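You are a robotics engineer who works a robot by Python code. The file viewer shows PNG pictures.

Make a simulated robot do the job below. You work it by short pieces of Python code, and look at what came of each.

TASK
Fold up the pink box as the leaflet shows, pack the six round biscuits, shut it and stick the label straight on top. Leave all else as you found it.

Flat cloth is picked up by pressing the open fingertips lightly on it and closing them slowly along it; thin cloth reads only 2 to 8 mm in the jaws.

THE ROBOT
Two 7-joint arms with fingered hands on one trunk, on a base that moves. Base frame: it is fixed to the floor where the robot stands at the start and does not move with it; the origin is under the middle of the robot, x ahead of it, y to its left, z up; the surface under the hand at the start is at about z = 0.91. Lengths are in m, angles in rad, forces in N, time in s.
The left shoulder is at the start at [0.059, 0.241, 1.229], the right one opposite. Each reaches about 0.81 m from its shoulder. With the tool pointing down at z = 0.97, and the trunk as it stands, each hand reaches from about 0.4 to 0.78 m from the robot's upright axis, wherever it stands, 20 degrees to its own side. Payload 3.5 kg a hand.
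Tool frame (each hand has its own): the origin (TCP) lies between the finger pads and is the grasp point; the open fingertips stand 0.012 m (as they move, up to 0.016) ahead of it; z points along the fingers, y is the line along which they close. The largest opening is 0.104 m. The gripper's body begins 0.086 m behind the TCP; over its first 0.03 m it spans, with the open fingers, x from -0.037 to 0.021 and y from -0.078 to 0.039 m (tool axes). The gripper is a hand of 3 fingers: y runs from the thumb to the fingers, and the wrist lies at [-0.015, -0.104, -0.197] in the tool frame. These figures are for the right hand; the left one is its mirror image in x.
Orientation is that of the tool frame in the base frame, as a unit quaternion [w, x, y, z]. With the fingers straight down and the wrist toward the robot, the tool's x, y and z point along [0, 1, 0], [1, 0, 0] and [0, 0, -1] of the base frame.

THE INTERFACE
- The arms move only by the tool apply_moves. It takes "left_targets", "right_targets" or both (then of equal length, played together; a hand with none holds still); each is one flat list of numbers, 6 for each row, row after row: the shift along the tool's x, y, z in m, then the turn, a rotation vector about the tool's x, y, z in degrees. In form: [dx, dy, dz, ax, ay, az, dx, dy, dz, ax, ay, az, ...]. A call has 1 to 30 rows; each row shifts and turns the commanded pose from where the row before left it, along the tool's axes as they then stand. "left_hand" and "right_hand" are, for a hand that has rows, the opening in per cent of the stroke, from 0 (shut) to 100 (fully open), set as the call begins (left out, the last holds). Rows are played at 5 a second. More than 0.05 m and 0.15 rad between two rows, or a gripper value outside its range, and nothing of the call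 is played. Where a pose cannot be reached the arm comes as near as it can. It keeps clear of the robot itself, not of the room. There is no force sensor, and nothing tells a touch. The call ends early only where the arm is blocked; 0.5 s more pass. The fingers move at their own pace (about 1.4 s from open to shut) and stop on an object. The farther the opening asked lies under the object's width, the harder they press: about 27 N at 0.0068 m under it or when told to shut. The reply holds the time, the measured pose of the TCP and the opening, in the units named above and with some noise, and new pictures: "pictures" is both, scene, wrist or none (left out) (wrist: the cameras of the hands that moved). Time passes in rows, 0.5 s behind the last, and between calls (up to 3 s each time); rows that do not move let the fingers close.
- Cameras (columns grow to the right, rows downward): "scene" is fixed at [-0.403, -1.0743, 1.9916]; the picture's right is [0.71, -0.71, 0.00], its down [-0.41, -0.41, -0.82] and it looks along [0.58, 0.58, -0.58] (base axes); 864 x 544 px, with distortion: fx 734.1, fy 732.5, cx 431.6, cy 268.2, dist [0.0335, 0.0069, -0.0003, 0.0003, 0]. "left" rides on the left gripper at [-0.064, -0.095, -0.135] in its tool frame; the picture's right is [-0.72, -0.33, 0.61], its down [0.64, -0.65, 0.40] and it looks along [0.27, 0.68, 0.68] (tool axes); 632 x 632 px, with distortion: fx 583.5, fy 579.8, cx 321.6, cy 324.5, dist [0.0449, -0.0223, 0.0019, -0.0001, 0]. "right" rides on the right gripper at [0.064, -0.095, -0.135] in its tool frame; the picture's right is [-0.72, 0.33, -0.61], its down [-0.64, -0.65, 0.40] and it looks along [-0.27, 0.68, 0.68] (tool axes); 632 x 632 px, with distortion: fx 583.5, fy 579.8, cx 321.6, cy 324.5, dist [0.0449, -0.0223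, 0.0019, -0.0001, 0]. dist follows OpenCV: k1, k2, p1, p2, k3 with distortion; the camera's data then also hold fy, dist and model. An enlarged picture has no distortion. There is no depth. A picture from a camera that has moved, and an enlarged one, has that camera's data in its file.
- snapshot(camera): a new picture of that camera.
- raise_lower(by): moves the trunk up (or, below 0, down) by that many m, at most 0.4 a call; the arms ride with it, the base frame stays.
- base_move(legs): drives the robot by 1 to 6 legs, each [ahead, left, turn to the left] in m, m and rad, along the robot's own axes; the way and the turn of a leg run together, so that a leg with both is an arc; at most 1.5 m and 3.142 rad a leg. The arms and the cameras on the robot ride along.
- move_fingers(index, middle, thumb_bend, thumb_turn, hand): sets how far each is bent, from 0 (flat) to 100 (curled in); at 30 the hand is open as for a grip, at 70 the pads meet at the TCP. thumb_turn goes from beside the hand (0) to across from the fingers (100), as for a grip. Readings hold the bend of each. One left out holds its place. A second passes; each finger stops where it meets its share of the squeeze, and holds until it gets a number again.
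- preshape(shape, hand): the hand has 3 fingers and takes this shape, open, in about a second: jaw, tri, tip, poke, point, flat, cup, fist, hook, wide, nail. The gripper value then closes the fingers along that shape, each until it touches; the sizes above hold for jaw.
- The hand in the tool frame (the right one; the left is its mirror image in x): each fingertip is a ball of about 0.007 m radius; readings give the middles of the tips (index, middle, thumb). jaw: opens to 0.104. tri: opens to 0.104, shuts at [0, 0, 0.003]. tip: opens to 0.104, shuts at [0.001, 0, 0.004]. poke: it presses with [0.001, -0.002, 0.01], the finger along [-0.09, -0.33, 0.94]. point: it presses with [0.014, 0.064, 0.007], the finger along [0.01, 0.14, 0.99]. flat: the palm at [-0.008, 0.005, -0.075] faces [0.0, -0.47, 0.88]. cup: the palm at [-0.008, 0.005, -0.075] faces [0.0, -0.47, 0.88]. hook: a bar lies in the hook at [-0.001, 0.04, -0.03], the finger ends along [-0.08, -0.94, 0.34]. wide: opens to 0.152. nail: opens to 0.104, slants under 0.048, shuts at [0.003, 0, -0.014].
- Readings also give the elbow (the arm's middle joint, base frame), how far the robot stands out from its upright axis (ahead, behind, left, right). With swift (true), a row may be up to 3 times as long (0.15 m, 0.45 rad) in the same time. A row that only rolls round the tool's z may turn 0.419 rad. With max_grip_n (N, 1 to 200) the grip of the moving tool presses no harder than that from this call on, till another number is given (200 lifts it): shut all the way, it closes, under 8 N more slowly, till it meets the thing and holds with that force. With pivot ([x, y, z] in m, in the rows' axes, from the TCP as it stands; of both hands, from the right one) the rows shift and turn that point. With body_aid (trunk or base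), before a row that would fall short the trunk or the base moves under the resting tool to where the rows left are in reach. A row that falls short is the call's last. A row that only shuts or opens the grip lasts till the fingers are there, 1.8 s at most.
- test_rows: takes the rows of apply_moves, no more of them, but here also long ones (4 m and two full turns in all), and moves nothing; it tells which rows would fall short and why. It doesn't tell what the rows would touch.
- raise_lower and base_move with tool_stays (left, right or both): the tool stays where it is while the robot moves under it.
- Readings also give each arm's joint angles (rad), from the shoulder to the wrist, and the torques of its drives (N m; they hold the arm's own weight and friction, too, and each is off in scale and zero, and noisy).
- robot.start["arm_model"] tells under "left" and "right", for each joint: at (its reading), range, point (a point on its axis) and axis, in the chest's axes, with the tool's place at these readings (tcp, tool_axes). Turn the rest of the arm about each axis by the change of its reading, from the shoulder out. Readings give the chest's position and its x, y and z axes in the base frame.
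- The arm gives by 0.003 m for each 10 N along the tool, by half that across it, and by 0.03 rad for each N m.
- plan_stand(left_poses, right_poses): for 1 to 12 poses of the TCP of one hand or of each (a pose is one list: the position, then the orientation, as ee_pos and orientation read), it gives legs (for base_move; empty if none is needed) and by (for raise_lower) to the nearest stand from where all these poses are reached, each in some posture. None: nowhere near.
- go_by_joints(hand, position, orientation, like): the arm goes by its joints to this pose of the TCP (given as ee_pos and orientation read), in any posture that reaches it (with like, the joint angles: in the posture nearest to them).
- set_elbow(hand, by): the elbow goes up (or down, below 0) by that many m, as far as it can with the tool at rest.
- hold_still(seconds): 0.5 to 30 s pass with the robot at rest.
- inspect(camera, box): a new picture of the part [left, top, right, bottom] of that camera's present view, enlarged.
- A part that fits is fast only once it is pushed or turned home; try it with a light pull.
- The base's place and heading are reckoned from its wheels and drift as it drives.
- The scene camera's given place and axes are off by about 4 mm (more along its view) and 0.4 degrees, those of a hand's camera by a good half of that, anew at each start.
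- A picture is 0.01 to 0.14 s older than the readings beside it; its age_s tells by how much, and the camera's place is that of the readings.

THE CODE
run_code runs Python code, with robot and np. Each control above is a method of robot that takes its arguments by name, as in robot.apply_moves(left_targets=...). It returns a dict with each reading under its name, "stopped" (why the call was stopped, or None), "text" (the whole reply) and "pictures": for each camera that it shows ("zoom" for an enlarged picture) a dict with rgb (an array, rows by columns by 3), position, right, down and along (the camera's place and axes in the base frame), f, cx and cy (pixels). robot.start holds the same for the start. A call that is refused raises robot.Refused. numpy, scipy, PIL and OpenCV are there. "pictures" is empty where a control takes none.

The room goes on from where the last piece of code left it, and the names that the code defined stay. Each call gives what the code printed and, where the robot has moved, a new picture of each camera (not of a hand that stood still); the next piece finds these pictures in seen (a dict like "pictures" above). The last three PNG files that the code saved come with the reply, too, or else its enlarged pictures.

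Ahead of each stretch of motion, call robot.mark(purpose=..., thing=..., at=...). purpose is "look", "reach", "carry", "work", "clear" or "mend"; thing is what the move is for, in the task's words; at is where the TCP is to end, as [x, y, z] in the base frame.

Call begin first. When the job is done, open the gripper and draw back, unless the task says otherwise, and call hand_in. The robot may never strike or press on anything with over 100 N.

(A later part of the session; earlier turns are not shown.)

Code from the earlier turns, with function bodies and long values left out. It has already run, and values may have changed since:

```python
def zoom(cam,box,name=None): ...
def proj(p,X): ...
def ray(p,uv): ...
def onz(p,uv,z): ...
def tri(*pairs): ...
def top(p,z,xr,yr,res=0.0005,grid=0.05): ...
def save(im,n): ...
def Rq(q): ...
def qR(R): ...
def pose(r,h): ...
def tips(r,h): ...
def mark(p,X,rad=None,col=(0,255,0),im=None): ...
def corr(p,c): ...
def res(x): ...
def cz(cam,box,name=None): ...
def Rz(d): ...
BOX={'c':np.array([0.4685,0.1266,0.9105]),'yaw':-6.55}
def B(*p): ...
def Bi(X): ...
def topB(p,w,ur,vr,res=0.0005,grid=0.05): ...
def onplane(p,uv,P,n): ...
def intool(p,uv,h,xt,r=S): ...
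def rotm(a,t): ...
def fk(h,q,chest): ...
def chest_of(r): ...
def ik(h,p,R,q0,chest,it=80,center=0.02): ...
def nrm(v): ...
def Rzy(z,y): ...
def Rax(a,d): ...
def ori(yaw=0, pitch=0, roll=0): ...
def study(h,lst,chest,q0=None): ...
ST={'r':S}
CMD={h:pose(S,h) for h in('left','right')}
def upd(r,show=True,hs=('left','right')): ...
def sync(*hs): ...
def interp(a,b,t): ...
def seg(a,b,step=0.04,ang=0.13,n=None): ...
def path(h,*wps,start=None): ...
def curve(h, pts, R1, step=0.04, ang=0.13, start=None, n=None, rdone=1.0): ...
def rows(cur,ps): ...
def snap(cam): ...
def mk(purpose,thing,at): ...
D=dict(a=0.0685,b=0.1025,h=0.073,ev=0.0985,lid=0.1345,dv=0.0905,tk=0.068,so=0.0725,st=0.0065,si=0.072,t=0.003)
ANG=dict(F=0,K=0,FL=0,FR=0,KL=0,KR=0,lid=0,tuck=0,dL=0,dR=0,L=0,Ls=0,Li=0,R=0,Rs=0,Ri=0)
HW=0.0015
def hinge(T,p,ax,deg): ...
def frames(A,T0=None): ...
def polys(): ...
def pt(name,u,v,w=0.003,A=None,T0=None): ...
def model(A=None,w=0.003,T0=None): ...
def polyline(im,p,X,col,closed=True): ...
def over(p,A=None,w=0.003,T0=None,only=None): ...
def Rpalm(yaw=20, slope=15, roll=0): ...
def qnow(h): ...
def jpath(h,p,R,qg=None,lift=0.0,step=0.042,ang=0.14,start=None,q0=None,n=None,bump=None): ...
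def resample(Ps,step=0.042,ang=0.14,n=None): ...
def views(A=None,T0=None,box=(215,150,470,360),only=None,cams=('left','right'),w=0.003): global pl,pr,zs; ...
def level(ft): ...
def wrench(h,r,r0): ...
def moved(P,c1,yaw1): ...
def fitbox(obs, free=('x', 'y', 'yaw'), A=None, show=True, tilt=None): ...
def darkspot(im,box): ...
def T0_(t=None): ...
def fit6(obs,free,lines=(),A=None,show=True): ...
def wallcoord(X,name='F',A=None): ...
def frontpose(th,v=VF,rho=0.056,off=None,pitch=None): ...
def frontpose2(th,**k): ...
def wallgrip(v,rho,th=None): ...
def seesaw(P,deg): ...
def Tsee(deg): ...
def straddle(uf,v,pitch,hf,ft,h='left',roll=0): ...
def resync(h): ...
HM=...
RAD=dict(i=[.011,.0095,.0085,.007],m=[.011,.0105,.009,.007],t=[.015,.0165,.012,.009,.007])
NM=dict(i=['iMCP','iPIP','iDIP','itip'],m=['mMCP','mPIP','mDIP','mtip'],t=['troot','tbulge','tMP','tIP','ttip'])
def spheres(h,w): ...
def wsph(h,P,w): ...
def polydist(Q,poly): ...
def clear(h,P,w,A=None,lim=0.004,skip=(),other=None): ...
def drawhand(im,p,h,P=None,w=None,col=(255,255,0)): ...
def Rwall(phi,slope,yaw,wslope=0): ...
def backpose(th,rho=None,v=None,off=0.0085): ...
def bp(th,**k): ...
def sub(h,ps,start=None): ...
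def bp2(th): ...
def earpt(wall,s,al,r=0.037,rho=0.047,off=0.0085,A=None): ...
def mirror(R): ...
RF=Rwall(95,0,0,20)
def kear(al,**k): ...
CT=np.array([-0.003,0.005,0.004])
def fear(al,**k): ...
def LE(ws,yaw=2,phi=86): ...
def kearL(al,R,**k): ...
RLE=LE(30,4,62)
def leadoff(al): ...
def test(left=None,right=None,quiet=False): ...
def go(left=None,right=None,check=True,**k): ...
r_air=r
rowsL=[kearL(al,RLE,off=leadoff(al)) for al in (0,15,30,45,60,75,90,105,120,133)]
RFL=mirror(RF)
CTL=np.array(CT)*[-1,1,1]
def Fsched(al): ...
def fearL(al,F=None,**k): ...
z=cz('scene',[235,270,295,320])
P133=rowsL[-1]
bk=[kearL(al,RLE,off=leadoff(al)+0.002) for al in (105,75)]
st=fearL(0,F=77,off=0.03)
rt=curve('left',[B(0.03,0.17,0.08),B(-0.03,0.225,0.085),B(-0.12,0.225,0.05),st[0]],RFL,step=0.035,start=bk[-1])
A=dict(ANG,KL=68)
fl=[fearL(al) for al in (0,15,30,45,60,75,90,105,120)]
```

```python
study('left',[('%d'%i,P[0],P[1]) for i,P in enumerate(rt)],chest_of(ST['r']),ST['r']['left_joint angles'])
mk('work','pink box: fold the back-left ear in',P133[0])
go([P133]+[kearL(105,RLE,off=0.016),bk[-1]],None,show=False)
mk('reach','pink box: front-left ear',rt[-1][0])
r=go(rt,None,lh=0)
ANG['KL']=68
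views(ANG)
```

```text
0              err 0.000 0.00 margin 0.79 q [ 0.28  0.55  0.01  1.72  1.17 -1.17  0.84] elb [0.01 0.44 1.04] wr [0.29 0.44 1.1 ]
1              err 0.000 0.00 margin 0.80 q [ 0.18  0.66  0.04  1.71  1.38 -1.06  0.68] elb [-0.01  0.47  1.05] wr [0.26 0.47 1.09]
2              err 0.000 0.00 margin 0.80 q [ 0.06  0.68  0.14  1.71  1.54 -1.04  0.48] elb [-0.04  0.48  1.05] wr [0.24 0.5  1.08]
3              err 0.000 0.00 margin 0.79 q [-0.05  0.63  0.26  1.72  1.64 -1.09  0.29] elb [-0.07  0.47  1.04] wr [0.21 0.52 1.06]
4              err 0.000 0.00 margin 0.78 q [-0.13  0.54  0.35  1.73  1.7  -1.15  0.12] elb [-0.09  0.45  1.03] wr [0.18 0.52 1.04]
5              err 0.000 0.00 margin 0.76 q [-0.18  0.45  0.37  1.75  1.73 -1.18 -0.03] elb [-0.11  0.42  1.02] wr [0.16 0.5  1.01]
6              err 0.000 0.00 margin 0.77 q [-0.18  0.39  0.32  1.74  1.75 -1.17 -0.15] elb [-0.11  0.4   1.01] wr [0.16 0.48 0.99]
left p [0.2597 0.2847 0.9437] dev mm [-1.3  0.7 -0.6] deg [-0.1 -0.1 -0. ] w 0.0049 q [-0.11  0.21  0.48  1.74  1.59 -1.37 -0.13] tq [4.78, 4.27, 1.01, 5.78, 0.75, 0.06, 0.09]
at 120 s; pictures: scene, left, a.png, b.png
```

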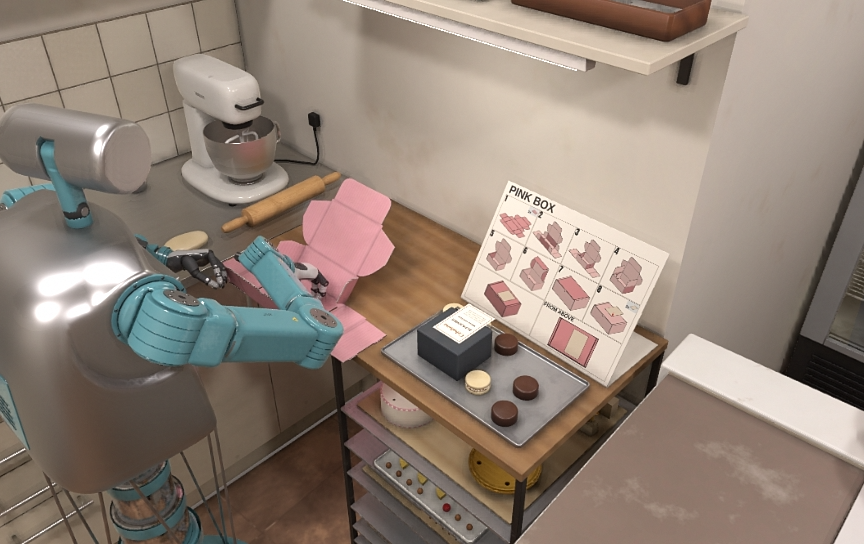

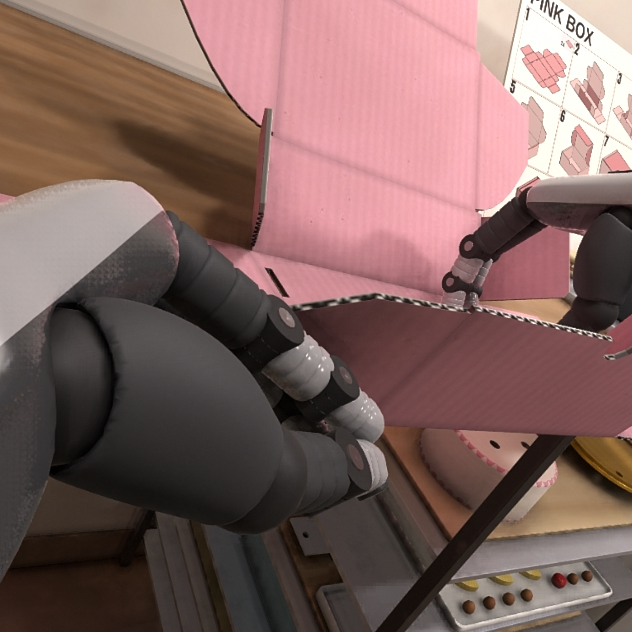

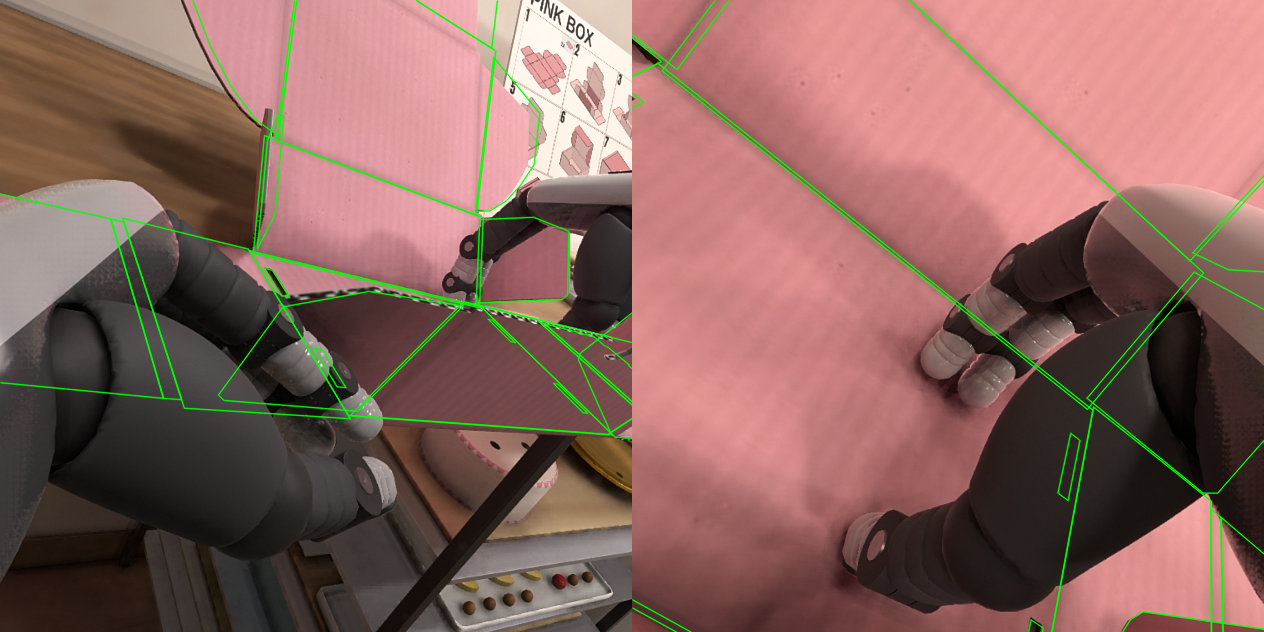

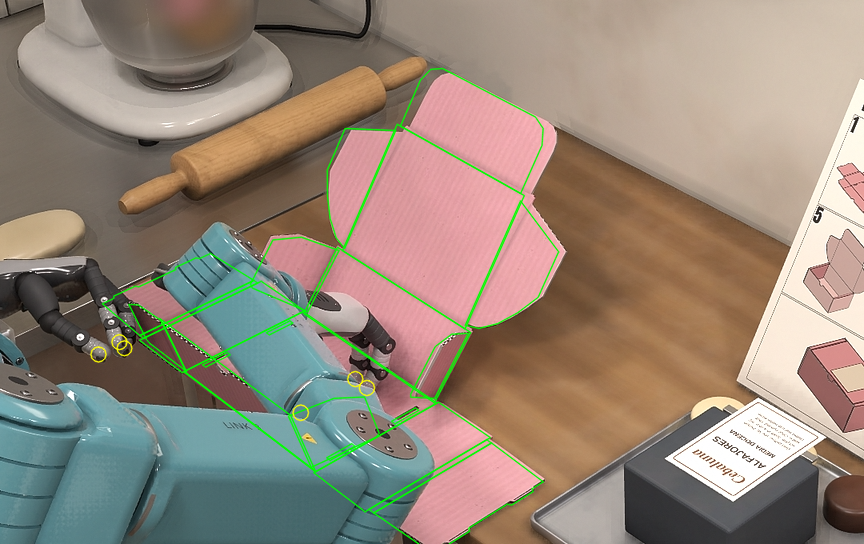

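```python
ANG.update(K=47.5,lid=4)
fl=[fearL(al) for al in (0,15,30,45,60,75,90,105,120)]
mk('work','pink box: fold the front-left ear in',fl[-1][0])
r0=ST['r']
r=go(fl,None)
print(wrench('left',r,r0))
ANG.update(FL=120,F=71)
views(ANG)
```

```text
left p [0.328  0.2259 0.9643] dev mm [-1.5  0.5 -0.7] deg [ 0.1  0.  -0.3] w 0.0002 q [ 0.05  0.23  0.25  1.72  1.48 -1.2   0.01] tq [6.51, 2.11, 1.04, 5.65, 0.82, 0.13, -0.03]
[ 1.7275 -2.1963 -0.0106]
at 122 s; pictures: scene, left, a.png, b.png
```

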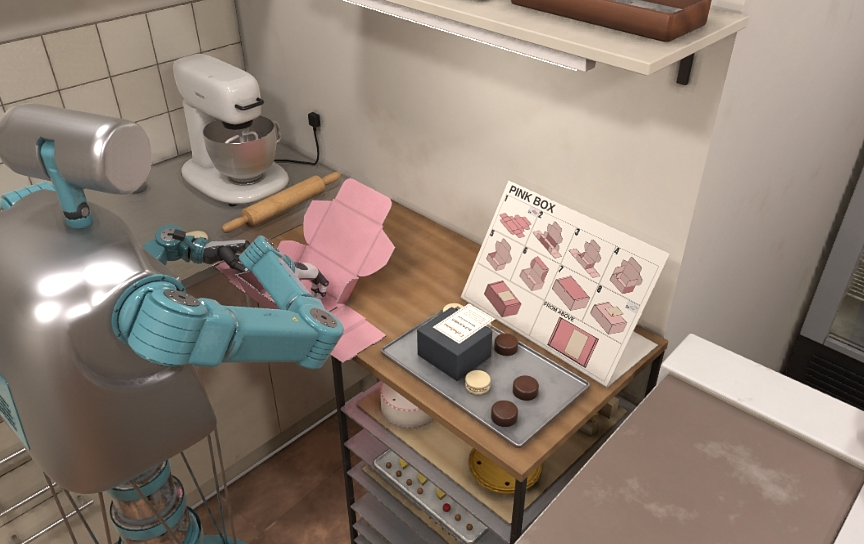

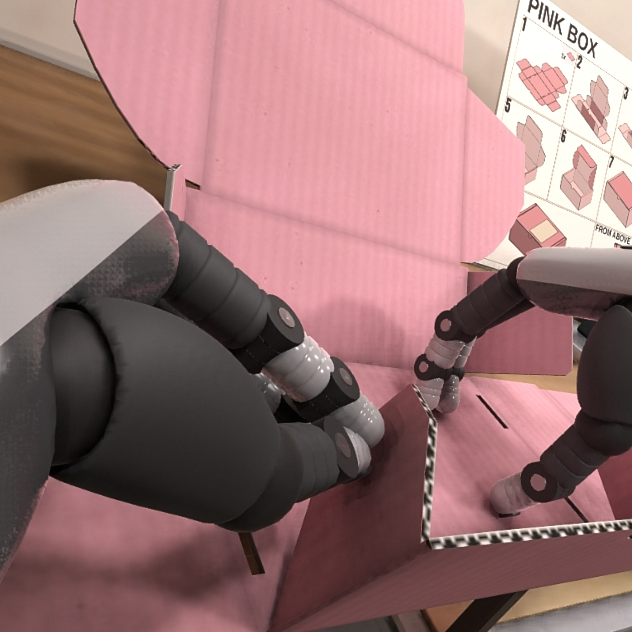

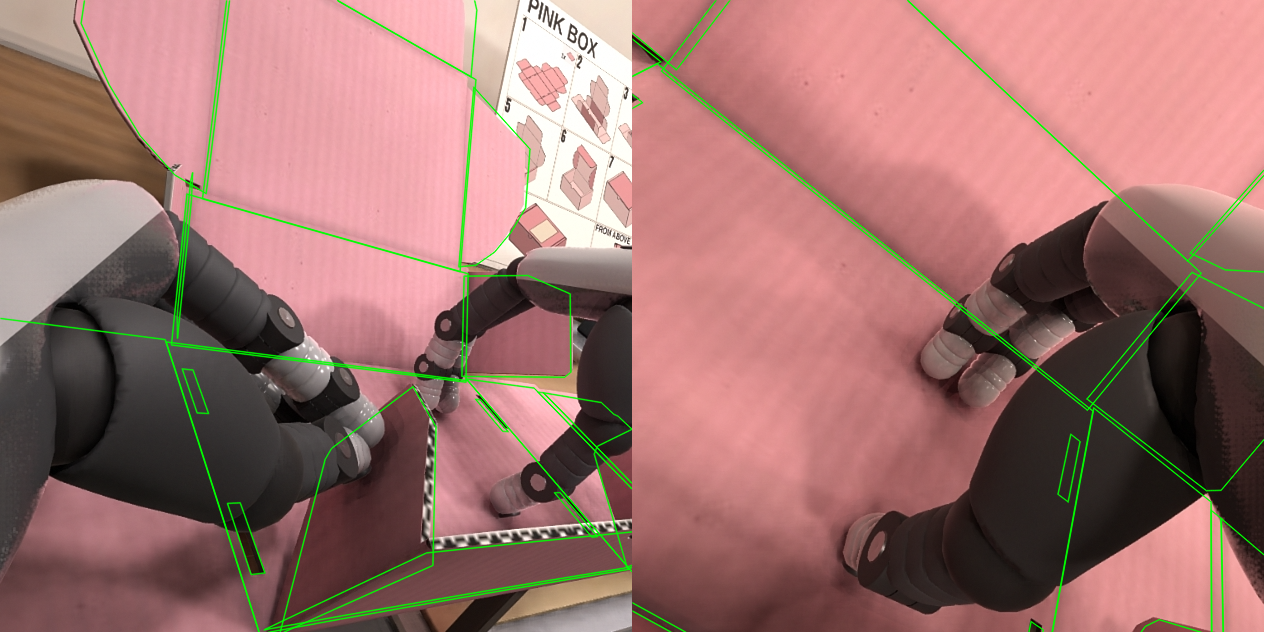

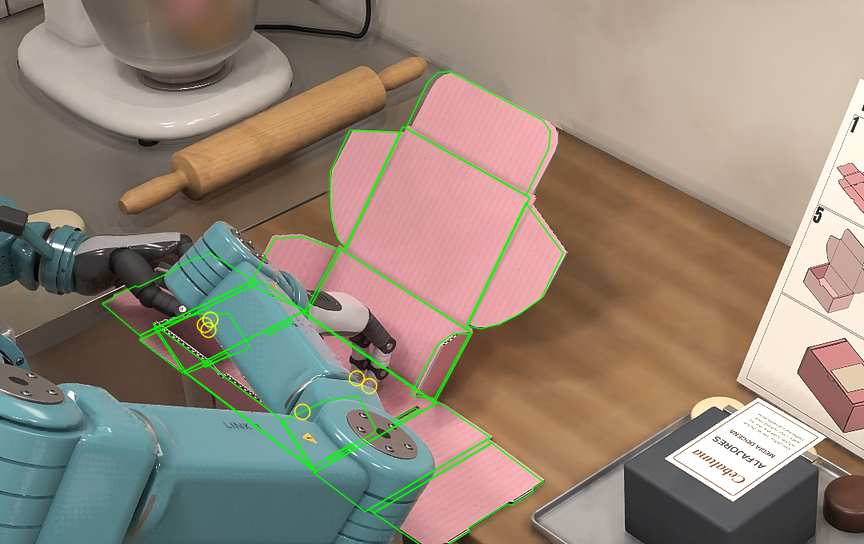

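```python
from scipy.optimize import brentq
def RS(lean,roll=0,yaw=0,h='left'):
    # fingers face the box centre; lean>0: tips swing back (+u); roll>0: tips swing toward the box centre
    R0=np.stack([[1,0,0],[0,-1,0],[0,0,-1]],1).astype(float)
    R=Rz(BOX['yaw'])@Rz(-yaw)@Rax([1,0,0],-roll)@Rax([0,1,0],-lean)@R0
    return R if h=='left' else mirror(R)
print(np.round(RS(50),2),np.round(RS(0,20),2))
def dist(h,P,w,A,names):
    n,X,r_=wsph(h,P,w); T=frames(A); Xb=Bi(X); PL=polys(); best=(9,'','')
    for k in names:
        d=polydist((Xb-T[k][1])@T[k][0],PL[k])-r_; i=d.argmin()
        if d[i]<best[0]: best=(d[i],k,n[i])
    return best
def touch(h,R,A,u,r,w=0.0,gap=0.0,side=None):
    # TCP outside the side panel, r along it from the bottom hinge; slid along the panel normal until it touches
    S=side or ('L' if h=='left' else 'R'); s=1 if S=='L' else -1
    name=S if r<D['so'] else S+'i'
    p0=pt(name,u,s*(D['b']+r),HW,A=A); nn=nrm(pt(name,u,s*(D['b']+r),HW-0.01,A=A)-p0)
    names=[S,S+'s',S+'i']; d=0.09
    while d>-0.02:
        g=dist(h,(p0+nn*d,R),w,A,names)
        if g[0]<=gap+0.0003: break
        d-=max(0.0003,min(0.01,(g[0]-gap)*0.8))
    return (p0+nn*d,R),d,g
def counter(h,P,w):
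    n,X,r_=wsph(h,P,w); d=np.hypot(np.maximum(0.40-X[:,1],0),np.maximum(X[:,2]-0.912,0))-r_; i=d.argmin(); return '%s %.0f'%(n[i],d[i]*1000)
A0=dict(ANG,FL=70,F=76)
ch=chest_of(ST['r']); q=ST['r']['left_joint angles']
for L,lean,roll,u,r in[(0,50,-10,-0.05,0.11),(10,50,-10,-0.05,0.11),(25,50,-8,-0.048,0.112),(45,50,0,-0.045,0.115),(60,50,5,-0.042,0.115),(75,48,10,-0.04,0.115),(90,45,15,-0.04,0.115),(100,45,18,-0.04,0.115),(110,45,20,-0.04,0.115)]:
    A=dict(A0,L=L); P,d,g=touch('left',RS(lean,roll),A,u,r)
    q,ep,er,pts=ik('left',P[0],P[1],q,ch)
    print(L,np.round(Bi(P[0]),3),'d %.3f'%d,g[1:],'|',clear('left',P,0,A,skip=('L','Ls','Li'),other=('right',CMD['right'],0.049)),'| ctr',counter('left',P,0),'| R',clear('right',CMD['right'],0.049,A,skip=('base',)),np.round(q,2),'%.3f'%ep,np.round(pts[3],2))
```

```text
[[ 0.64 -0.01  0.77]
 [-0.01 -1.   -0.01]
 [ 0.77  0.   -0.64]] [[ 1.   -0.01 -0.  ]
 [-0.01 -0.94 -0.34]
 [ 0.    0.34 -0.94]]
0 [-0.05   0.212 -0.042] d 0.043 ('L', 'mPIP') | table/mtip 1 | ctr cam -7 | R table/mtip 2 [-0.16  0.71 -0.04  1.89  1.21 -0.77 -1.96] 0.000 [-0.09  0.48  1.05]
10 [-0.05   0.219 -0.028] d 0.049 ('L', 'mPIP') | table/mtip 1 | ctr cam 7 | R table/mtip 2 [-0.16  0.87 -0.13  1.92  1.26 -0.65 -1.87] 0.000 [-0.08  0.51  1.08]
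25 [-0.048  0.228 -0.003] d 0.057 ('Li', 'mPIP') | table/mtip -1 | ctr tIP 14 | R table/mtip 2 [-0.16  1.   -0.13  1.95  1.39 -0.59 -1.84] 0.000 [-0.08  0.53  1.11]
45 [-0.045  0.228  0.039] d 0.062 ('Li', 'mPIP') |  | ctr ttip 38 | R table/mtip 2 [-0.2   0.95  0.05  1.97  1.59 -0.72 -1.92] 0.000 [-0.08  0.53  1.1 ]
60 [-0.042  0.211  0.072] d 0.059 ('Li', 'mPIP') |  | ctr ttip 74 | R table/mtip 2 [-0.16  0.87  0.13  2.02  1.58 -0.83 -1.83] 0.000 [-0.08  0.51  1.09]
75 [-0.04  0.18  0.1 ] d 0.049 ('Li', 'mPIP') |  | ctr cam 104 | R table/mtip 2 [-0.09  0.84  0.11  2.09  1.55 -0.88 -1.66] 0.000 [-0.07  0.51  1.08]
90 [-0.04   0.134  0.117] d 0.031 ('Li', 'mPIP') |  | ctr cam 120 | R table/mtip 2 [ 0.01  0.83  0.    2.14  1.49 -0.86 -1.46] 0.000 [-0.05  0.5   1.07]
100 [-0.04   0.106  0.119] d 0.024 ('Li', 'iDIP') |  | ctr cam 122 | R table/mtip 2 [ 0.04  0.8  -0.07  2.17  1.44 -0.82 -1.4 ] 0.000 [-0.04  0.5   1.07]
110 [-0.04   0.081  0.116] d 0.019 ('Li', 'iDIP') |  | ctr cam 125 | R table/mtip 2 [ 0.07  0.77 -0.15  2.18  1.38 -0.77 -1.34] 0.000 [-0.04  0.49  1.06]
at 122 s; pictures: none, as the robot has not moved
```

```python
q=ST['r']['left_joint angles']
def show(h,P,w,A,q,tag,oth):
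    S='L' if h=='left' else 'R'
    q,ep,er,pts=ik(h,P[0],P[1],q,ch)
    n,X,r_=wsph(h,P,w); Xb=Bi(X); tp=[np.round(Xb[i],3) for i in range(len(n)) if n[i]=='mtip'][-1]
    print(tag,np.round(Bi(P[0]),3),'mtip',tp,'|',clear(h,P,w,A,lim=0.008,skip=(S,S+'s',S+'i'),other=oth),'| ctr',counter(h,P,w),'|',np.round(q,2),'%.3f'%ep,np.round(pts[3],2))
    return q
oth=('right',CMD['right'],0.049)
for lean,roll,yaw,u,r in[(50,0,0,-0.06,0.10),(50,0,0,-0.064,0.10),(50,10,0,-0.064,0.10),(50,0,-20,-0.06,0.10),(55,0,-20,-0.06,0.11),(55,-10,-20,-0.06,0.11),(55,-10,-35,-0.06,0.11),(60,-10,-35,-0.06,0.11)]:
    A=dict(A0,L=0); P,d,g=touch('left',RS(lean,roll,yaw),A,u,r)
    q=show('left',P,0,A,q,(lean,roll,yaw,round(d,3),g[1:]),oth)
print(np.round(RS(55,0,-20),2))
for k in HM: print(k,{f:np.round(HM[k][f],3).tolist() for f in HM[k]})
print(RAD,NM)
```

```text
(50, 0, 0, np.float64(0.042), ('L', 'mPIP')) [-0.06   0.202 -0.04 ] mtip [-0.05   0.196 -0.034] |  | ctr cam -21 | [-0.2   0.57  0.1   1.85  1.4  -0.89 -2.14] 0.000 [-0.11  0.45  1.03]
(50, 0, 0, np.float64(0.037), ('L', 'mDIP')) [-0.064  0.202 -0.035] mtip [-0.054  0.195 -0.03 ] |  | ctr cam -18 | [-0.22  0.64  0.06  1.87  1.44 -0.81 -2.11] 0.000 [-0.11  0.46  1.04]
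(50, 10, 0, np.float64(0.039), ('L', 'mDIP')) [-0.064  0.202 -0.038] mtip [-0.054  0.197 -0.031] |  | ctr cam -21 | [-0.19  0.5   0.19  1.75  1.61 -0.98 -2.26] 0.000 [-0.11  0.43  1.02]
(50, 0, -20, np.float64(0.054), ('L', 'mPIP')) [-0.06   0.202 -0.052] mtip [-0.048  0.199 -0.046] |  | ctr cam -6 | [-0.28  0.5   0.01  1.97  0.88 -0.59 -1.59] 0.000 [-0.13  0.43  1.02]
(55, 0, -20, np.float64(0.047), ('L', 'mPIP')) [-0.06   0.212 -0.046] mtip [-0.049  0.209 -0.039] |  | ctr cam -15 | [-0.32  0.63 -0.06  1.97  0.85 -0.39 -1.52] 0.000 [-0.13  0.46  1.04]
(55, -10, -20, np.float64(0.043), ('L', 'mPIP')) [-0.06   0.212 -0.042] mtip [-0.048  0.208 -0.036] |  | ctr cam -9 | [-0.29  0.58 -0.07  2.04  0.54 -0.6  -1.37] 0.000 [-0.13  0.44  1.03]
(55, -10, -35, np.float64(0.055), ('L', 'mMCP')) [-0.06   0.212 -0.053] mtip [-0.048  0.211 -0.048] |  | ctr ttip 36 | [-0.27  0.33 -0.07  2.05  0.11 -0.69 -1.11] 0.000 [-0.13  0.38  1.  ]
(60, -10, -35, np.float64(0.047), ('L', 'mPIP')) [-0.06   0.212 -0.045] mtip [-0.048  0.211 -0.039] |  | ctr ttip 36 | [-0.3   0.37 -0.1   2.05 -0.01 -0.6  -1.02] 0.000 [-0.14  0.39  1.01]
[[ 0.54  0.33  0.77]
 [ 0.19 -0.94  0.27]
 [ 0.82  0.   -0.57]]
0.104 {'i': [[0.01, 0.028, -0.076], [0.009, 0.042, -0.038], [0.007, 0.05, -0.015], [0.006, 0.058, 0.003]], 'm': [[-0.012, 0.035, -0.081], [-0.014, 0.061, -0.047], [-0.012, 0.065, -0.016], [-0.011, 0.059, 0.004]], 't': [[0.0, -0.025, -0.095], [0.0, -0.031, -0.07], [0.0, -0.04, -0.049], [0.0, -0.054, -0.021], [0.0, -0.06, 0.002]]}
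0.05 {'i': [[0.01, 0.028, -0.076], [0.009, 0.041, -0.038], [0.007, 0.041, -0.014], [0.006, 0.032, 0.004]], 'm': [[-0.012, 0.035, -0.081], [-0.014, 0.048, -0.044], [-0.012, 0.042, -0.014], [-0.011, 0.032, 0.003]], 't': [[0.0, -0.025, -0.095], [0.0, -0.029, -0.07], [0.0, -0.036, -0.048], [0.0, -0.041, -0.018], [0.0, -0.033, 0.003]]}
0.0 {'i': [[0.01, 0.028, -0.076], [0.009, 0.026, -0.037], [0.007, 0.016, -0.014], [0.006, 0.007, 0.004]], 'm': [[-0.012, 0.035, -0.081], [-0.014, 0.034, -0.042], [-0.012, 0.019, -0.013], [-0.011, 0.007, 0.004]], 't': [[0.0, -0.025, -0.095], [0.0, -0.022, -0.07], [0.0, -0.022, -0.048], [0.0, -0.017, -0.019], [0.0, -0.008, 0.003]]}
{'i': [0.011, 0.0095, 0.0085, 0.007], 'm': [0.011, 0.0105, 0.009, 0.007], 't': [0.015, 0.0185, 0.012, 0.009, 0.007]} {'i': ['iMCP', 'iPIP', 'iDIP', 'itip'], 'm': ['mMCP', 'mPIP', 'mDIP', 'mtip'], 't': ['troot', 'tbulge', 'tMP', 'tIP', 'ttip']}
at 122 s; pictures: none, as the robot has not moved
```

```python
def RH(yaw,slope,roll=0,h='left'):
    y_,s_=np.radians([yaw,slope]); z=np.array([np.cos(y_)*np.cos(s_),-np.sin(y_)*np.cos(s_),-np.sin(s_)])
    R=Rz(BOX['yaw'])@Rax(z,roll)@Rzy(z,[np.sin(y_),np.cos(y_),0])
    return R if h=='left' else mirror(R)
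print(np.round(RH(90,20),2))
q=ST['r']['left_joint angles']
for L,yaw,sl,roll,u,r in[(0,25,20,0,-0.052,0.09),(0,30,15,0,-0.052,0.09),(0,35,15,0,-0.052,0.09),(10,35,15,0,-0.052,0.09),(20,35,15,0,-0.05,0.09),(35,42,15,0,-0.045,0.09),(50,52,15,0,-0.035,0.09),(65,62,15,0,-0.025,0.088),(80,70,18,0,-0.015,0.085),(95,75,20,0,-0.01,0.085),(105,75,22,0,-0.01,0.085)]:
    A=dict(A0,L=L); P,d,g=touch('left',RH(yaw,sl,roll),A,u,r)
    q=show('left',P,0,A,q,(L,yaw,sl,round(float(d),3),g[1:]),oth)
```

```text
[[ 0.    1.   -0.01]
 [ 0.34 -0.01 -0.94]
 [-0.94 -0.   -0.34]]
(0, 25, 20, 0.031, ('Li', 'iPIP')) [-0.052  0.192 -0.029] mtip [-0.049  0.199 -0.041] | table/itip 5 | ctr mMCP -6 | [-0.32 -0.2   0.28  1.89  0.5  -0.19  0.76] 0.000 [-0.15  0.23  0.99]
(0, 30, 15, 0.029, ('Li', 'iPIP')) [-0.052  0.192 -0.027] mtip [-0.048  0.198 -0.039] | table/itip 5 | ctr mMCP -11 | [-0.36  0.03  0.16  1.83  0.64 -0.05  0.86] 0.000 [-0.17  0.3   0.99]
(0, 35, 15, 0.03, ('Li', 'iPIP')) [-0.052  0.192 -0.028] mtip [-0.047  0.198 -0.04 ] | table/itip 5 | ctr palm -13 | [-0.36  0.18  0.09  1.8   0.71 -0.02  0.91] 0.000 [-0.17  0.34  1.  ]
(10, 35, 15, 0.022, ('Li', 'iPIP')) [-0.052  0.195 -0.005] mtip [-0.047  0.2   -0.016] | table/itip 5 | ctr palm -11 | [-0.38  0.14  0.15  1.9   0.66 -0.11  0.94] 0.000 [-0.17  0.33  1.  ]
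(20, 35, 15, 0.015, ('Li', 'iPIP')) [-0.05   0.192  0.019] mtip [-0.045  0.197  0.007] | table/mtip 8 | ctr mPIP 10 | [-0.38  0.11  0.18  1.99  0.56 -0.2   1.02] 0.000 [-0.17  0.32  1.  ]
(35, 42, 15, 0.014, ('Li', 'tIP')) [-0.045  0.184  0.041] mtip [-0.04   0.189  0.03 ] |  | ctr wrist 27 | [-0.37  0.27  0.14  2.03  0.63 -0.25  1.08] 0.000 [-0.16  0.37  1.01]
(50, 52, 15, 0.014, ('Li', 'ttip')) [-0.035  0.171  0.062] mtip [-0.029  0.174  0.05 ] |  | ctr wrist 44 | [-0.33  0.53  0.04  2.02  0.82 -0.23  1.09] 0.000 [-0.14  0.44  1.03]
(65, 62, 15, 0.014, ('Li', 'ttip')) [-0.025  0.153  0.075] mtip [-0.018  0.155  0.064] |  | ctr wrist 57 | [-0.2   0.84 -0.17  1.97  1.03 -0.1   1.1 ] 0.000 [-0.09  0.5   1.07]
(80, 70, 18, 0.014, ('Li', 'ttip')) [-0.015  0.131  0.083] mtip [-0.008  0.133  0.071] | FL/ttip 5 | ctr flange 74 | [ 0.04  1.04 -0.46  1.93  1.15 -0.04  1.11] 0.000 [-0.04  0.54  1.12]
(95, 75, 20, 0.014, ('Li', 'ttip')) [-0.01   0.109  0.087] mtip [-0.003  0.11   0.076] |  | ctr flange 86 | [ 0.27  1.1  -0.7   1.92  1.19 -0.03  1.12] 0.000 [-0.01  0.54  1.13]
(105, 75, 22, 0.014, ('Li', 'ttip')) [-0.01   0.094  0.087] mtip [-0.003  0.096  0.075] |  | ctr wrist 93 | [ 0.14  0.96 -0.48  1.96  1.08 -0.23  1.1 ] 0.000 [-0.03  0.52  1.1 ]
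at 122 s; pictures: none, as the robot has not moved
```

```python
liftspec=[(0,30,15,-0.054,0.055),(12,30,15,-0.054,0.055),(25,34,15,-0.052,0.058),(40,42,15,-0.046,0.064),(55,52,15,-0.036,0.07),(70,62,15,-0.025,0.074),(85,70,18,-0.015,0.074),(98,72,20,-0.012,0.074),(110,72,22,-0.012,0.074)]
def liftpath(h,A0,oth,q):
    S='L' if h=='left' else 'R'; out=[]
    for L,yaw,sl,u,r in liftspec:
        A=dict(A0); A[S]=L; P,d,g=touch(h,RH(yaw,sl,0,h),A,u,r)
        if L>60: A['F'+S]=A['K'+S]=90+max(0,L-90)*1.6
        q=show(h,P,0,A,q,(L,round(float(d),3),g[1:]),oth); out.append(P)
    return out
LL=liftpath('left',A0,oth,ST['r']['left_joint angles'])
e132=fearL(133); bk=[fearL(100,F=75,off=0.013),fearL(70,F=76,off=0.016)]
Pu=(LL[0][0]+[0,0,-0.006],LL[0][1]); b0=Bi(Pu[0])
ap=curve('left',[B(-0.06,0.175,0.05),B(-0.125,0.175,0.04),B(-0.115,b0[1],b0[2]),Pu[0]],Pu[1],step=0.028,start=bk[-1],rdone=0.7)
q=ST['r']['left_joint angles']
for i,P in enumerate(ap):
    q=show('left',P,0,A0,q,(i,np.round(dist('left',P,0,A0,['L','Li'])[0],3)),oth)
print(test(sub('left',[e132]+bk+ap+LL),None,True)[:200])
```

```text
(0, 0.028, ('Li', 'iPIP')) [-0.054  0.157 -0.027] mtip [-0.05   0.163 -0.039] | table/itip 7 | ctr mMCP 24 | [-0.36 -0.12  0.17  1.85  1.06 -0.08  0.3 ] 0.000 [-0.17  0.25  1.  ]
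(12, 0.02, ('Li', 'iPIP')) [-0.054  0.16  -0.006] mtip [-0.05   0.166 -0.018] | table/itip 7 | ctr mMCP 21 | [-0.37 -0.13  0.19  1.93  0.7  -0.14  0.66] 0.000 [-0.17  0.25  1.  ]
(25, 0.015, ('L', 'tIP')) [-0.052  0.162  0.012] mtip [-0.047  0.167  0.   ] |  | ctr mMCP 22 | [-0.38 -0.02  0.16  1.99  0.54 -0.2   0.9 ] 0.000 [-0.17  0.28  1.  ]
(40, 0.015, ('L', 'tIP')) [-0.046  0.161  0.031] mtip [-0.041  0.165  0.02 ] |  | ctr wrist 29 | [-0.37  0.2   0.11  2.02  0.61 -0.24  1.02] 0.000 [-0.17  0.34  1.  ]
(55, 0.014, ('L', 'ttip')) [-0.036  0.154  0.051] mtip [-0.03   0.158  0.039] |  | ctr wrist 35 | [-0.32  0.47  0.02  2.01  0.79 -0.23  1.06] 0.000 [-0.14  0.42  1.02]
(70, 0.014, ('L', 'ttip')) [-0.025  0.141  0.066] mtip [-0.018  0.144  0.054] |  | ctr wrist 48 | [-0.19  0.78 -0.18  1.95  1.01 -0.12  1.07] 0.000 [-0.1   0.49  1.06]
(85, 0.014, ('Ls', 'ttip')) [-0.015  0.123  0.074] mtip [-0.008  0.125  0.062] |  | ctr wrist 66 | [ 0.04  0.99 -0.46  1.92  1.13 -0.06  1.09] 0.000 [-0.05  0.53  1.1 ]
(98, 0.014, ('Ls', 'ttip')) [-0.012  0.106  0.077] mtip [-0.005  0.108  0.065] |  | ctr wrist 76 | [ 0.06  0.93 -0.43  1.94  1.08 -0.17  1.08] 0.000 [-0.04  0.52  1.09]
(110, 0.014, ('Ls', 'ttip')) [-0.012  0.09   0.076] mtip [-0.005  0.093  0.064] |  | ctr wrist 84 | [ 0.03  0.82 -0.34  1.97  0.95 -0.32  1.1 ] 0.000 [-0.05  0.5   1.07]
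(0, np.float64(0.029)) [-0.052  0.144  0.05 ] mtip [-0.044  0.145  0.039] |  | ctr flange 37 | [-0.05  0.33  0.3   1.73  1.61 -1.07 -0.01] 0.000 [-0.07  0.39  1.  ]
(1, np.float64(0.027)) [-0.061  0.153  0.048] mtip [-0.053  0.155  0.037] |  | ctr flange 34 | [-0.16  0.31  0.33  1.82  1.59 -0.95  0.03] 0.000 [-0.1   0.38  1.  ]
(2, np.float64(0.023)) [-0.072  0.16   0.044] mtip [-0.064  0.163  0.033] |  | ctr flange 28 | [-0.26  0.26  0.34  1.9   1.56 -0.82  0.06] 0.000 [-0.14  0.37  1.  ]
(3, np.float64(0.017)) [-0.082  0.165  0.038] mtip [-0.075  0.168  0.026] |  | ctr flange 21 | [-0.36  0.22  0.33  1.97  1.53 -0.67  0.09] 0.000 [-0.16  0.36  1.  ]
(4, np.float64(0.013)) [-0.092  0.167  0.028] mtip [-0.085  0.17   0.017] |  | ctr wrist 11 | [-0.45  0.2   0.28  2.01  1.51 -0.49  0.11] 0.000 [-0.19  0.35  1.01]
(5, np.float64(0.014)) [-0.098  0.167  0.017] mtip [-0.092  0.171  0.006] |  | ctr wrist 3 | [-0.52  0.22  0.18  2.03  1.47 -0.25  0.15] 0.000 [-0.21  0.35  1.02]
(6, np.float64(0.014)) [-0.1    0.165  0.004] mtip [-0.095  0.17  -0.007] |  | ctr wrist 11 | [-0.54  0.17  0.11  2.02  1.24 -0.09  0.34] 0.000 [-0.21  0.34  1.02]
(7, np.float64(0.011)) [-0.098  0.163 -0.009] mtip [-0.093  0.168 -0.02 ] |  | ctr mMCP 15 | [-0.52  0.    0.13  1.99  1.05 -0.05  0.42] 0.000 [-0.21  0.29  1.01]
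(8, np.float64(0.011)) [-0.09   0.161 -0.019] mtip [-0.086  0.166 -0.031] |  | ctr mMCP 20 | [-0.49 -0.05  0.12  1.94  0.98 -0.02  0.45] 0.000 [-0.2   0.27  1.01]
(9, np.float64(0.012)) [-0.08   0.159 -0.027] mtip [-0.075  0.164 -0.039] |  | ctr mMCP 22 | [-0.45 -0.05  0.11  1.89  0.97 -0.    0.46] 0.000 [-0.19  0.27  1.  ]
(10, np.float64(0.011)) [-0.067  0.158 -0.032] mtip [-0.063  0.163 -0.043] |  | ctr mMCP 23 | [-0.41 -0.05  0.12  1.85  0.94 -0.01  0.48] 0.000 [-0.18  0.27  1.  ]
(11, np.float64(0.006)) [-0.054  0.157 -0.033] mtip [-0.05   0.163 -0.045] | table/itip 7 | ctr mMCP 24 | [-0.36 -0.07  0.13  1.82  0.89 -0.02  0.51] 0.000 [-0.17  0.26  0.99]
every row is in reach
left fingertips at the last pose, as now bent (base frame): [[0.362, 0.221, 0.989], [0.359, 0.229, 0.973], [0.356, 0.224, 0.982]]
at 122 s; pictures: scene
```

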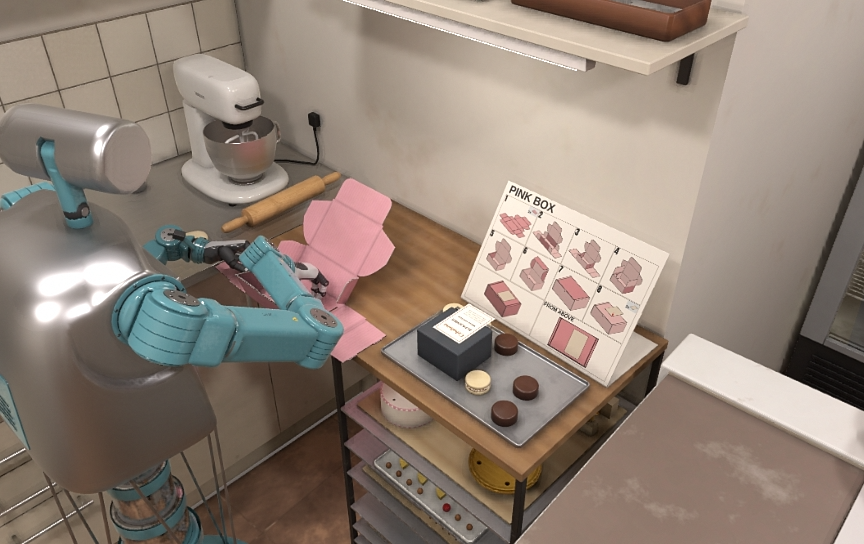

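```python
ap=curve('left',[B(-0.055,0.17,0.065),B(-0.125,0.165,0.06),B(-0.118,b0[1],b0[2]-0.003),Pu[0]],Pu[1],step=0.03,start=bk[-1],rdone=0.58)
q=ST['r']['left_joint angles']
for i,P in enumerate(ap):
    q=show('left',P,0,A0,q,(i,float(np.round(dist('left',P,0,A0,['L','Li'])[0],3))),oth)
mn=min(float(counter('left',P,0).split()[1]) for P in ap)
assert mn>=14
mk('work','pink box: fold the front-left ear in',e132[0])
go([e132]+bk,None,show=False)
mk('reach','pink box: under the left side panel',Pu[0])
r=go(ap,None)
ANG.update(FL=70,F=76)
views(ANG)
```

```text
(0, 0.033) [-0.05   0.142  0.054] mtip [-0.042  0.142  0.043] |  | ctr flange 41 | [-0.05  0.34  0.29  1.74  1.6  -1.07  0.01] 0.000 [-0.07  0.39  1.  ]
(1, 0.034) [-0.058  0.15   0.056] mtip [-0.05   0.151  0.044] |  | ctr flange 41 | [-0.15  0.32  0.31  1.84  1.58 -0.94  0.07] 0.000 [-0.1   0.38  1.  ]
(2, 0.034) [-0.067  0.155  0.055] mtip [-0.06   0.157  0.044] |  | ctr flange 39 | [-0.25  0.28  0.32  1.93  1.53 -0.81  0.12] 0.000 [-0.13  0.38  1.  ]
(3, 0.03) [-0.077  0.159  0.051] mtip [-0.07   0.162  0.04 ] |  | ctr wrist 35 | [-0.35  0.25  0.31  2.    1.48 -0.66  0.17] 0.000 [-0.16  0.37  1.  ]
(4, 0.025) [-0.086  0.161  0.045] mtip [-0.079  0.164  0.034] |  | ctr wrist 27 | [-0.44  0.24  0.26  2.06  1.41 -0.49  0.24] 0.000 [-0.18  0.36  1.01]
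(5, 0.021) [-0.093  0.162  0.037] mtip [-0.087  0.166  0.025] |  | ctr wrist 22 | [-0.51  0.23  0.19  2.09  1.27 -0.29  0.37] 0.000 [-0.2   0.36  1.02]
(6, 0.018) [-0.098  0.162  0.027] mtip [-0.093  0.167  0.015] |  | ctr wrist 25 | [-0.54  0.14  0.16  2.1   1.02 -0.19  0.55] 0.000 [-0.21  0.33  1.02]
(7, 0.017) [-0.101  0.161  0.016] mtip [-0.096  0.167  0.004] |  | ctr mMCP 24 | [-0.55  0.    0.15  2.09  0.79 -0.14  0.69] 0.000 [-0.22  0.29  1.02]
(8, 0.015) [-0.1    0.161  0.005] mtip [-0.096  0.166 -0.007] |  | ctr mMCP 22 | [-0.54 -0.09  0.15  2.06  0.64 -0.09  0.78] 0.000 [-0.22  0.26  1.02]
(9, 0.011) [-0.098  0.16  -0.006] mtip [-0.093  0.165 -0.017] |  | ctr mMCP 21 | [-0.53 -0.07  0.13  2.01  0.6  -0.05  0.83] 0.000 [-0.21  0.26  1.02]
(10, 0.01) [-0.093  0.159 -0.015] mtip [-0.088  0.165 -0.027] |  | ctr mMCP 22 | [-0.5  -0.06  0.12  1.96  0.58 -0.02  0.84] 0.000 [-0.21  0.27  1.01]
(11, 0.012) [-0.085  0.158 -0.023] mtip [-0.081  0.164 -0.035] |  | ctr mMCP 23 | [-0.47 -0.05  0.11  1.92  0.58 -0.    0.84] 0.000 [-0.2   0.27  1.01]
(12, 0.012) [-0.076  0.158 -0.029] mtip [-0.071  0.163 -0.041] |  | ctr mMCP 23 | [-0.44 -0.05  0.11  1.88  0.59  0.    0.84] 0.000 [-0.19  0.27  1.  ]
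(13, 0.01) [-0.065  0.158 -0.032] mtip [-0.061  0.163 -0.044] |  | ctr mMCP 24 | [-0.4  -0.05  0.11  1.85  0.58 -0.    0.83] 0.000 [-0.18  0.27  1.  ]
(14, 0.006) [-0.054  0.157 -0.033] mtip [-0.05   0.163 -0.045] | table/itip 7 | ctr mMCP 24 | [-0.36 -0.06  0.12  1.82  0.57 -0.02  0.84] 0.000 [-0.17  0.27  0.99]
left p [0.3191 0.2939 0.876 ] dev mm [ 0.7  0.5 -0.7] deg [ 0.3  0.2 -0.3] w 0.0002 q [-0.33  0.39 -0.27  1.83  1.78  0.46 -0.03] tq [1.66, 2.88, 1.9, 5.92, -0.36, 0.22, 0.0]
at 127 s; pictures: scene, left, a.png, b.png
```

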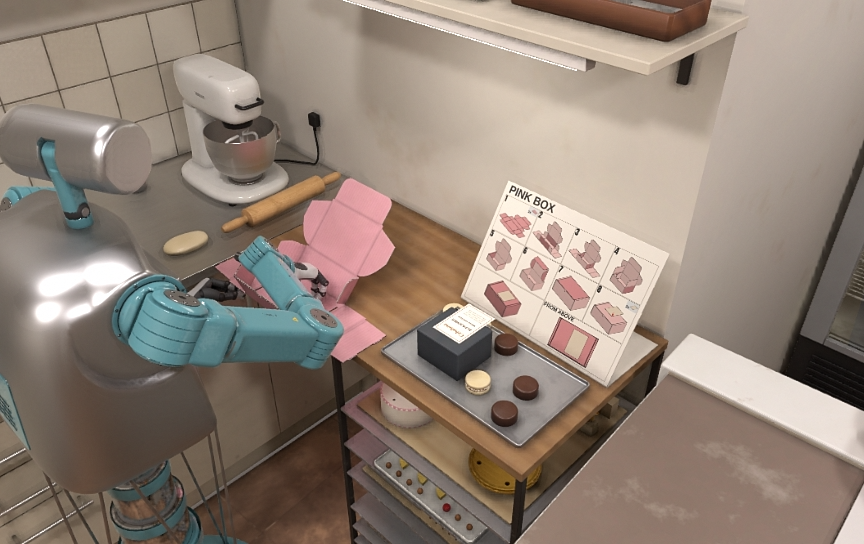

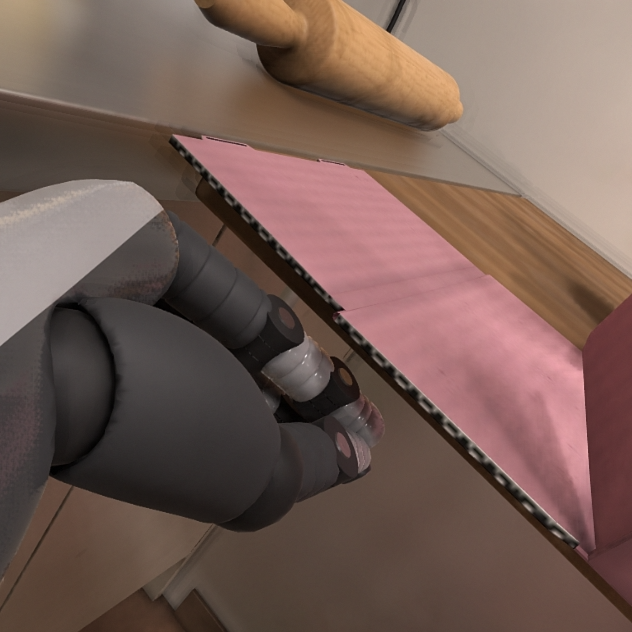

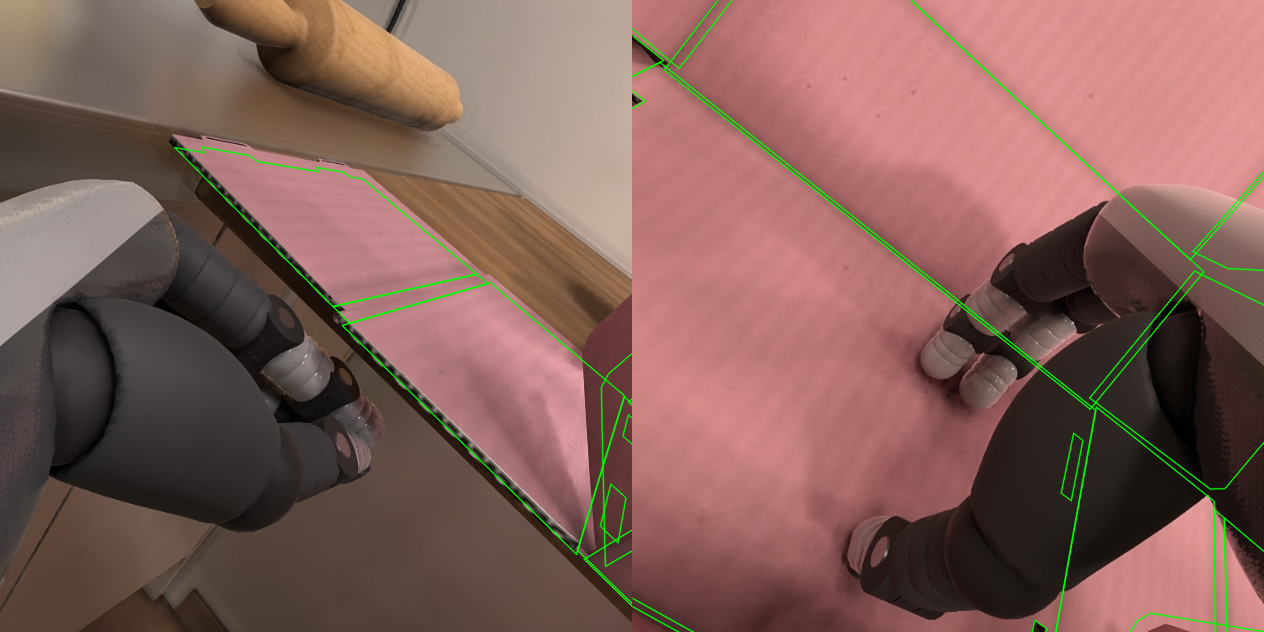

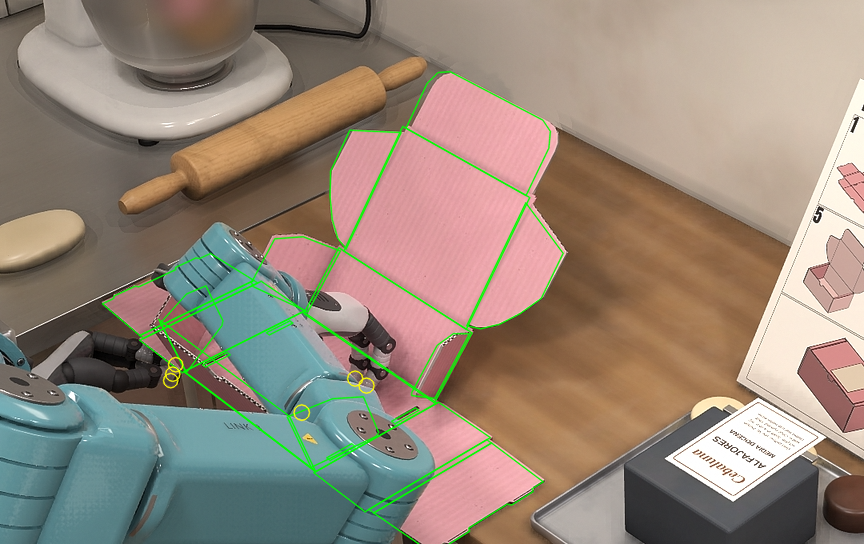

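```python
z=cz('left',[160,90,380,240]); save(z['rgb'],'c.png')
print(np.round(Bi(tips(ST['r'],'left')),4))
```

```text
[[-0.0474  0.1567 -0.0288]
 [-0.0541  0.1599 -0.0464]
 [-0.0531  0.1551 -0.0364]]
at 127 s; pictures: c.png
```

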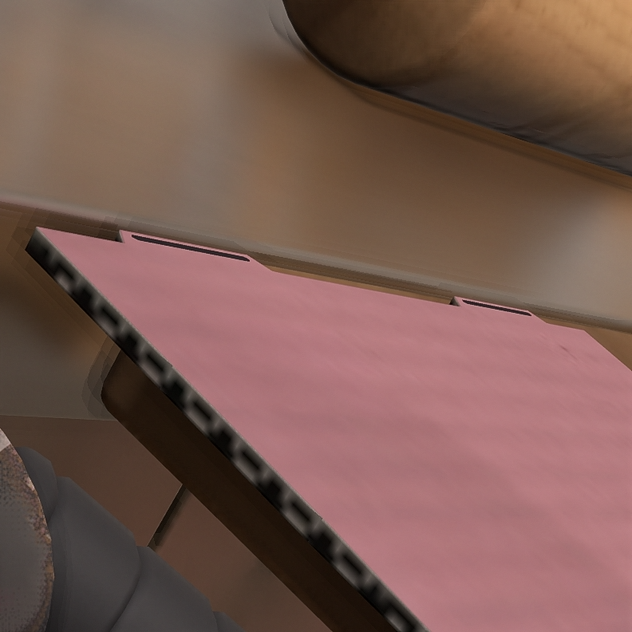

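```python
mk('work','pink box: raise the left side wall',LL[6][0])
r0=ST['r']
r=go(LL[1:7],None)
print(wrench('left',r,r0),wrench('right',r,r_air))
ANG.update(L=85,FL=86,KL=86)
views(ANG)
```

```text
left p [0.3564 0.2594 0.9822] dev mm [-0.5  1.1 -1.5] deg [ 0.1 -0.1 -0.2] w 0.0002 q [ 0.08  1.05 -0.54  1.92  2.4   0.02 -0.14] tq [6.57, 6.26, 5.41, 4.41, -0.12, -0.25, 0.02]
[-12.201   10.8057  10.5936] [ 0.6495  1.2965 -9.1336]
at 130 s; pictures: scene, left, a.png, b.png
```

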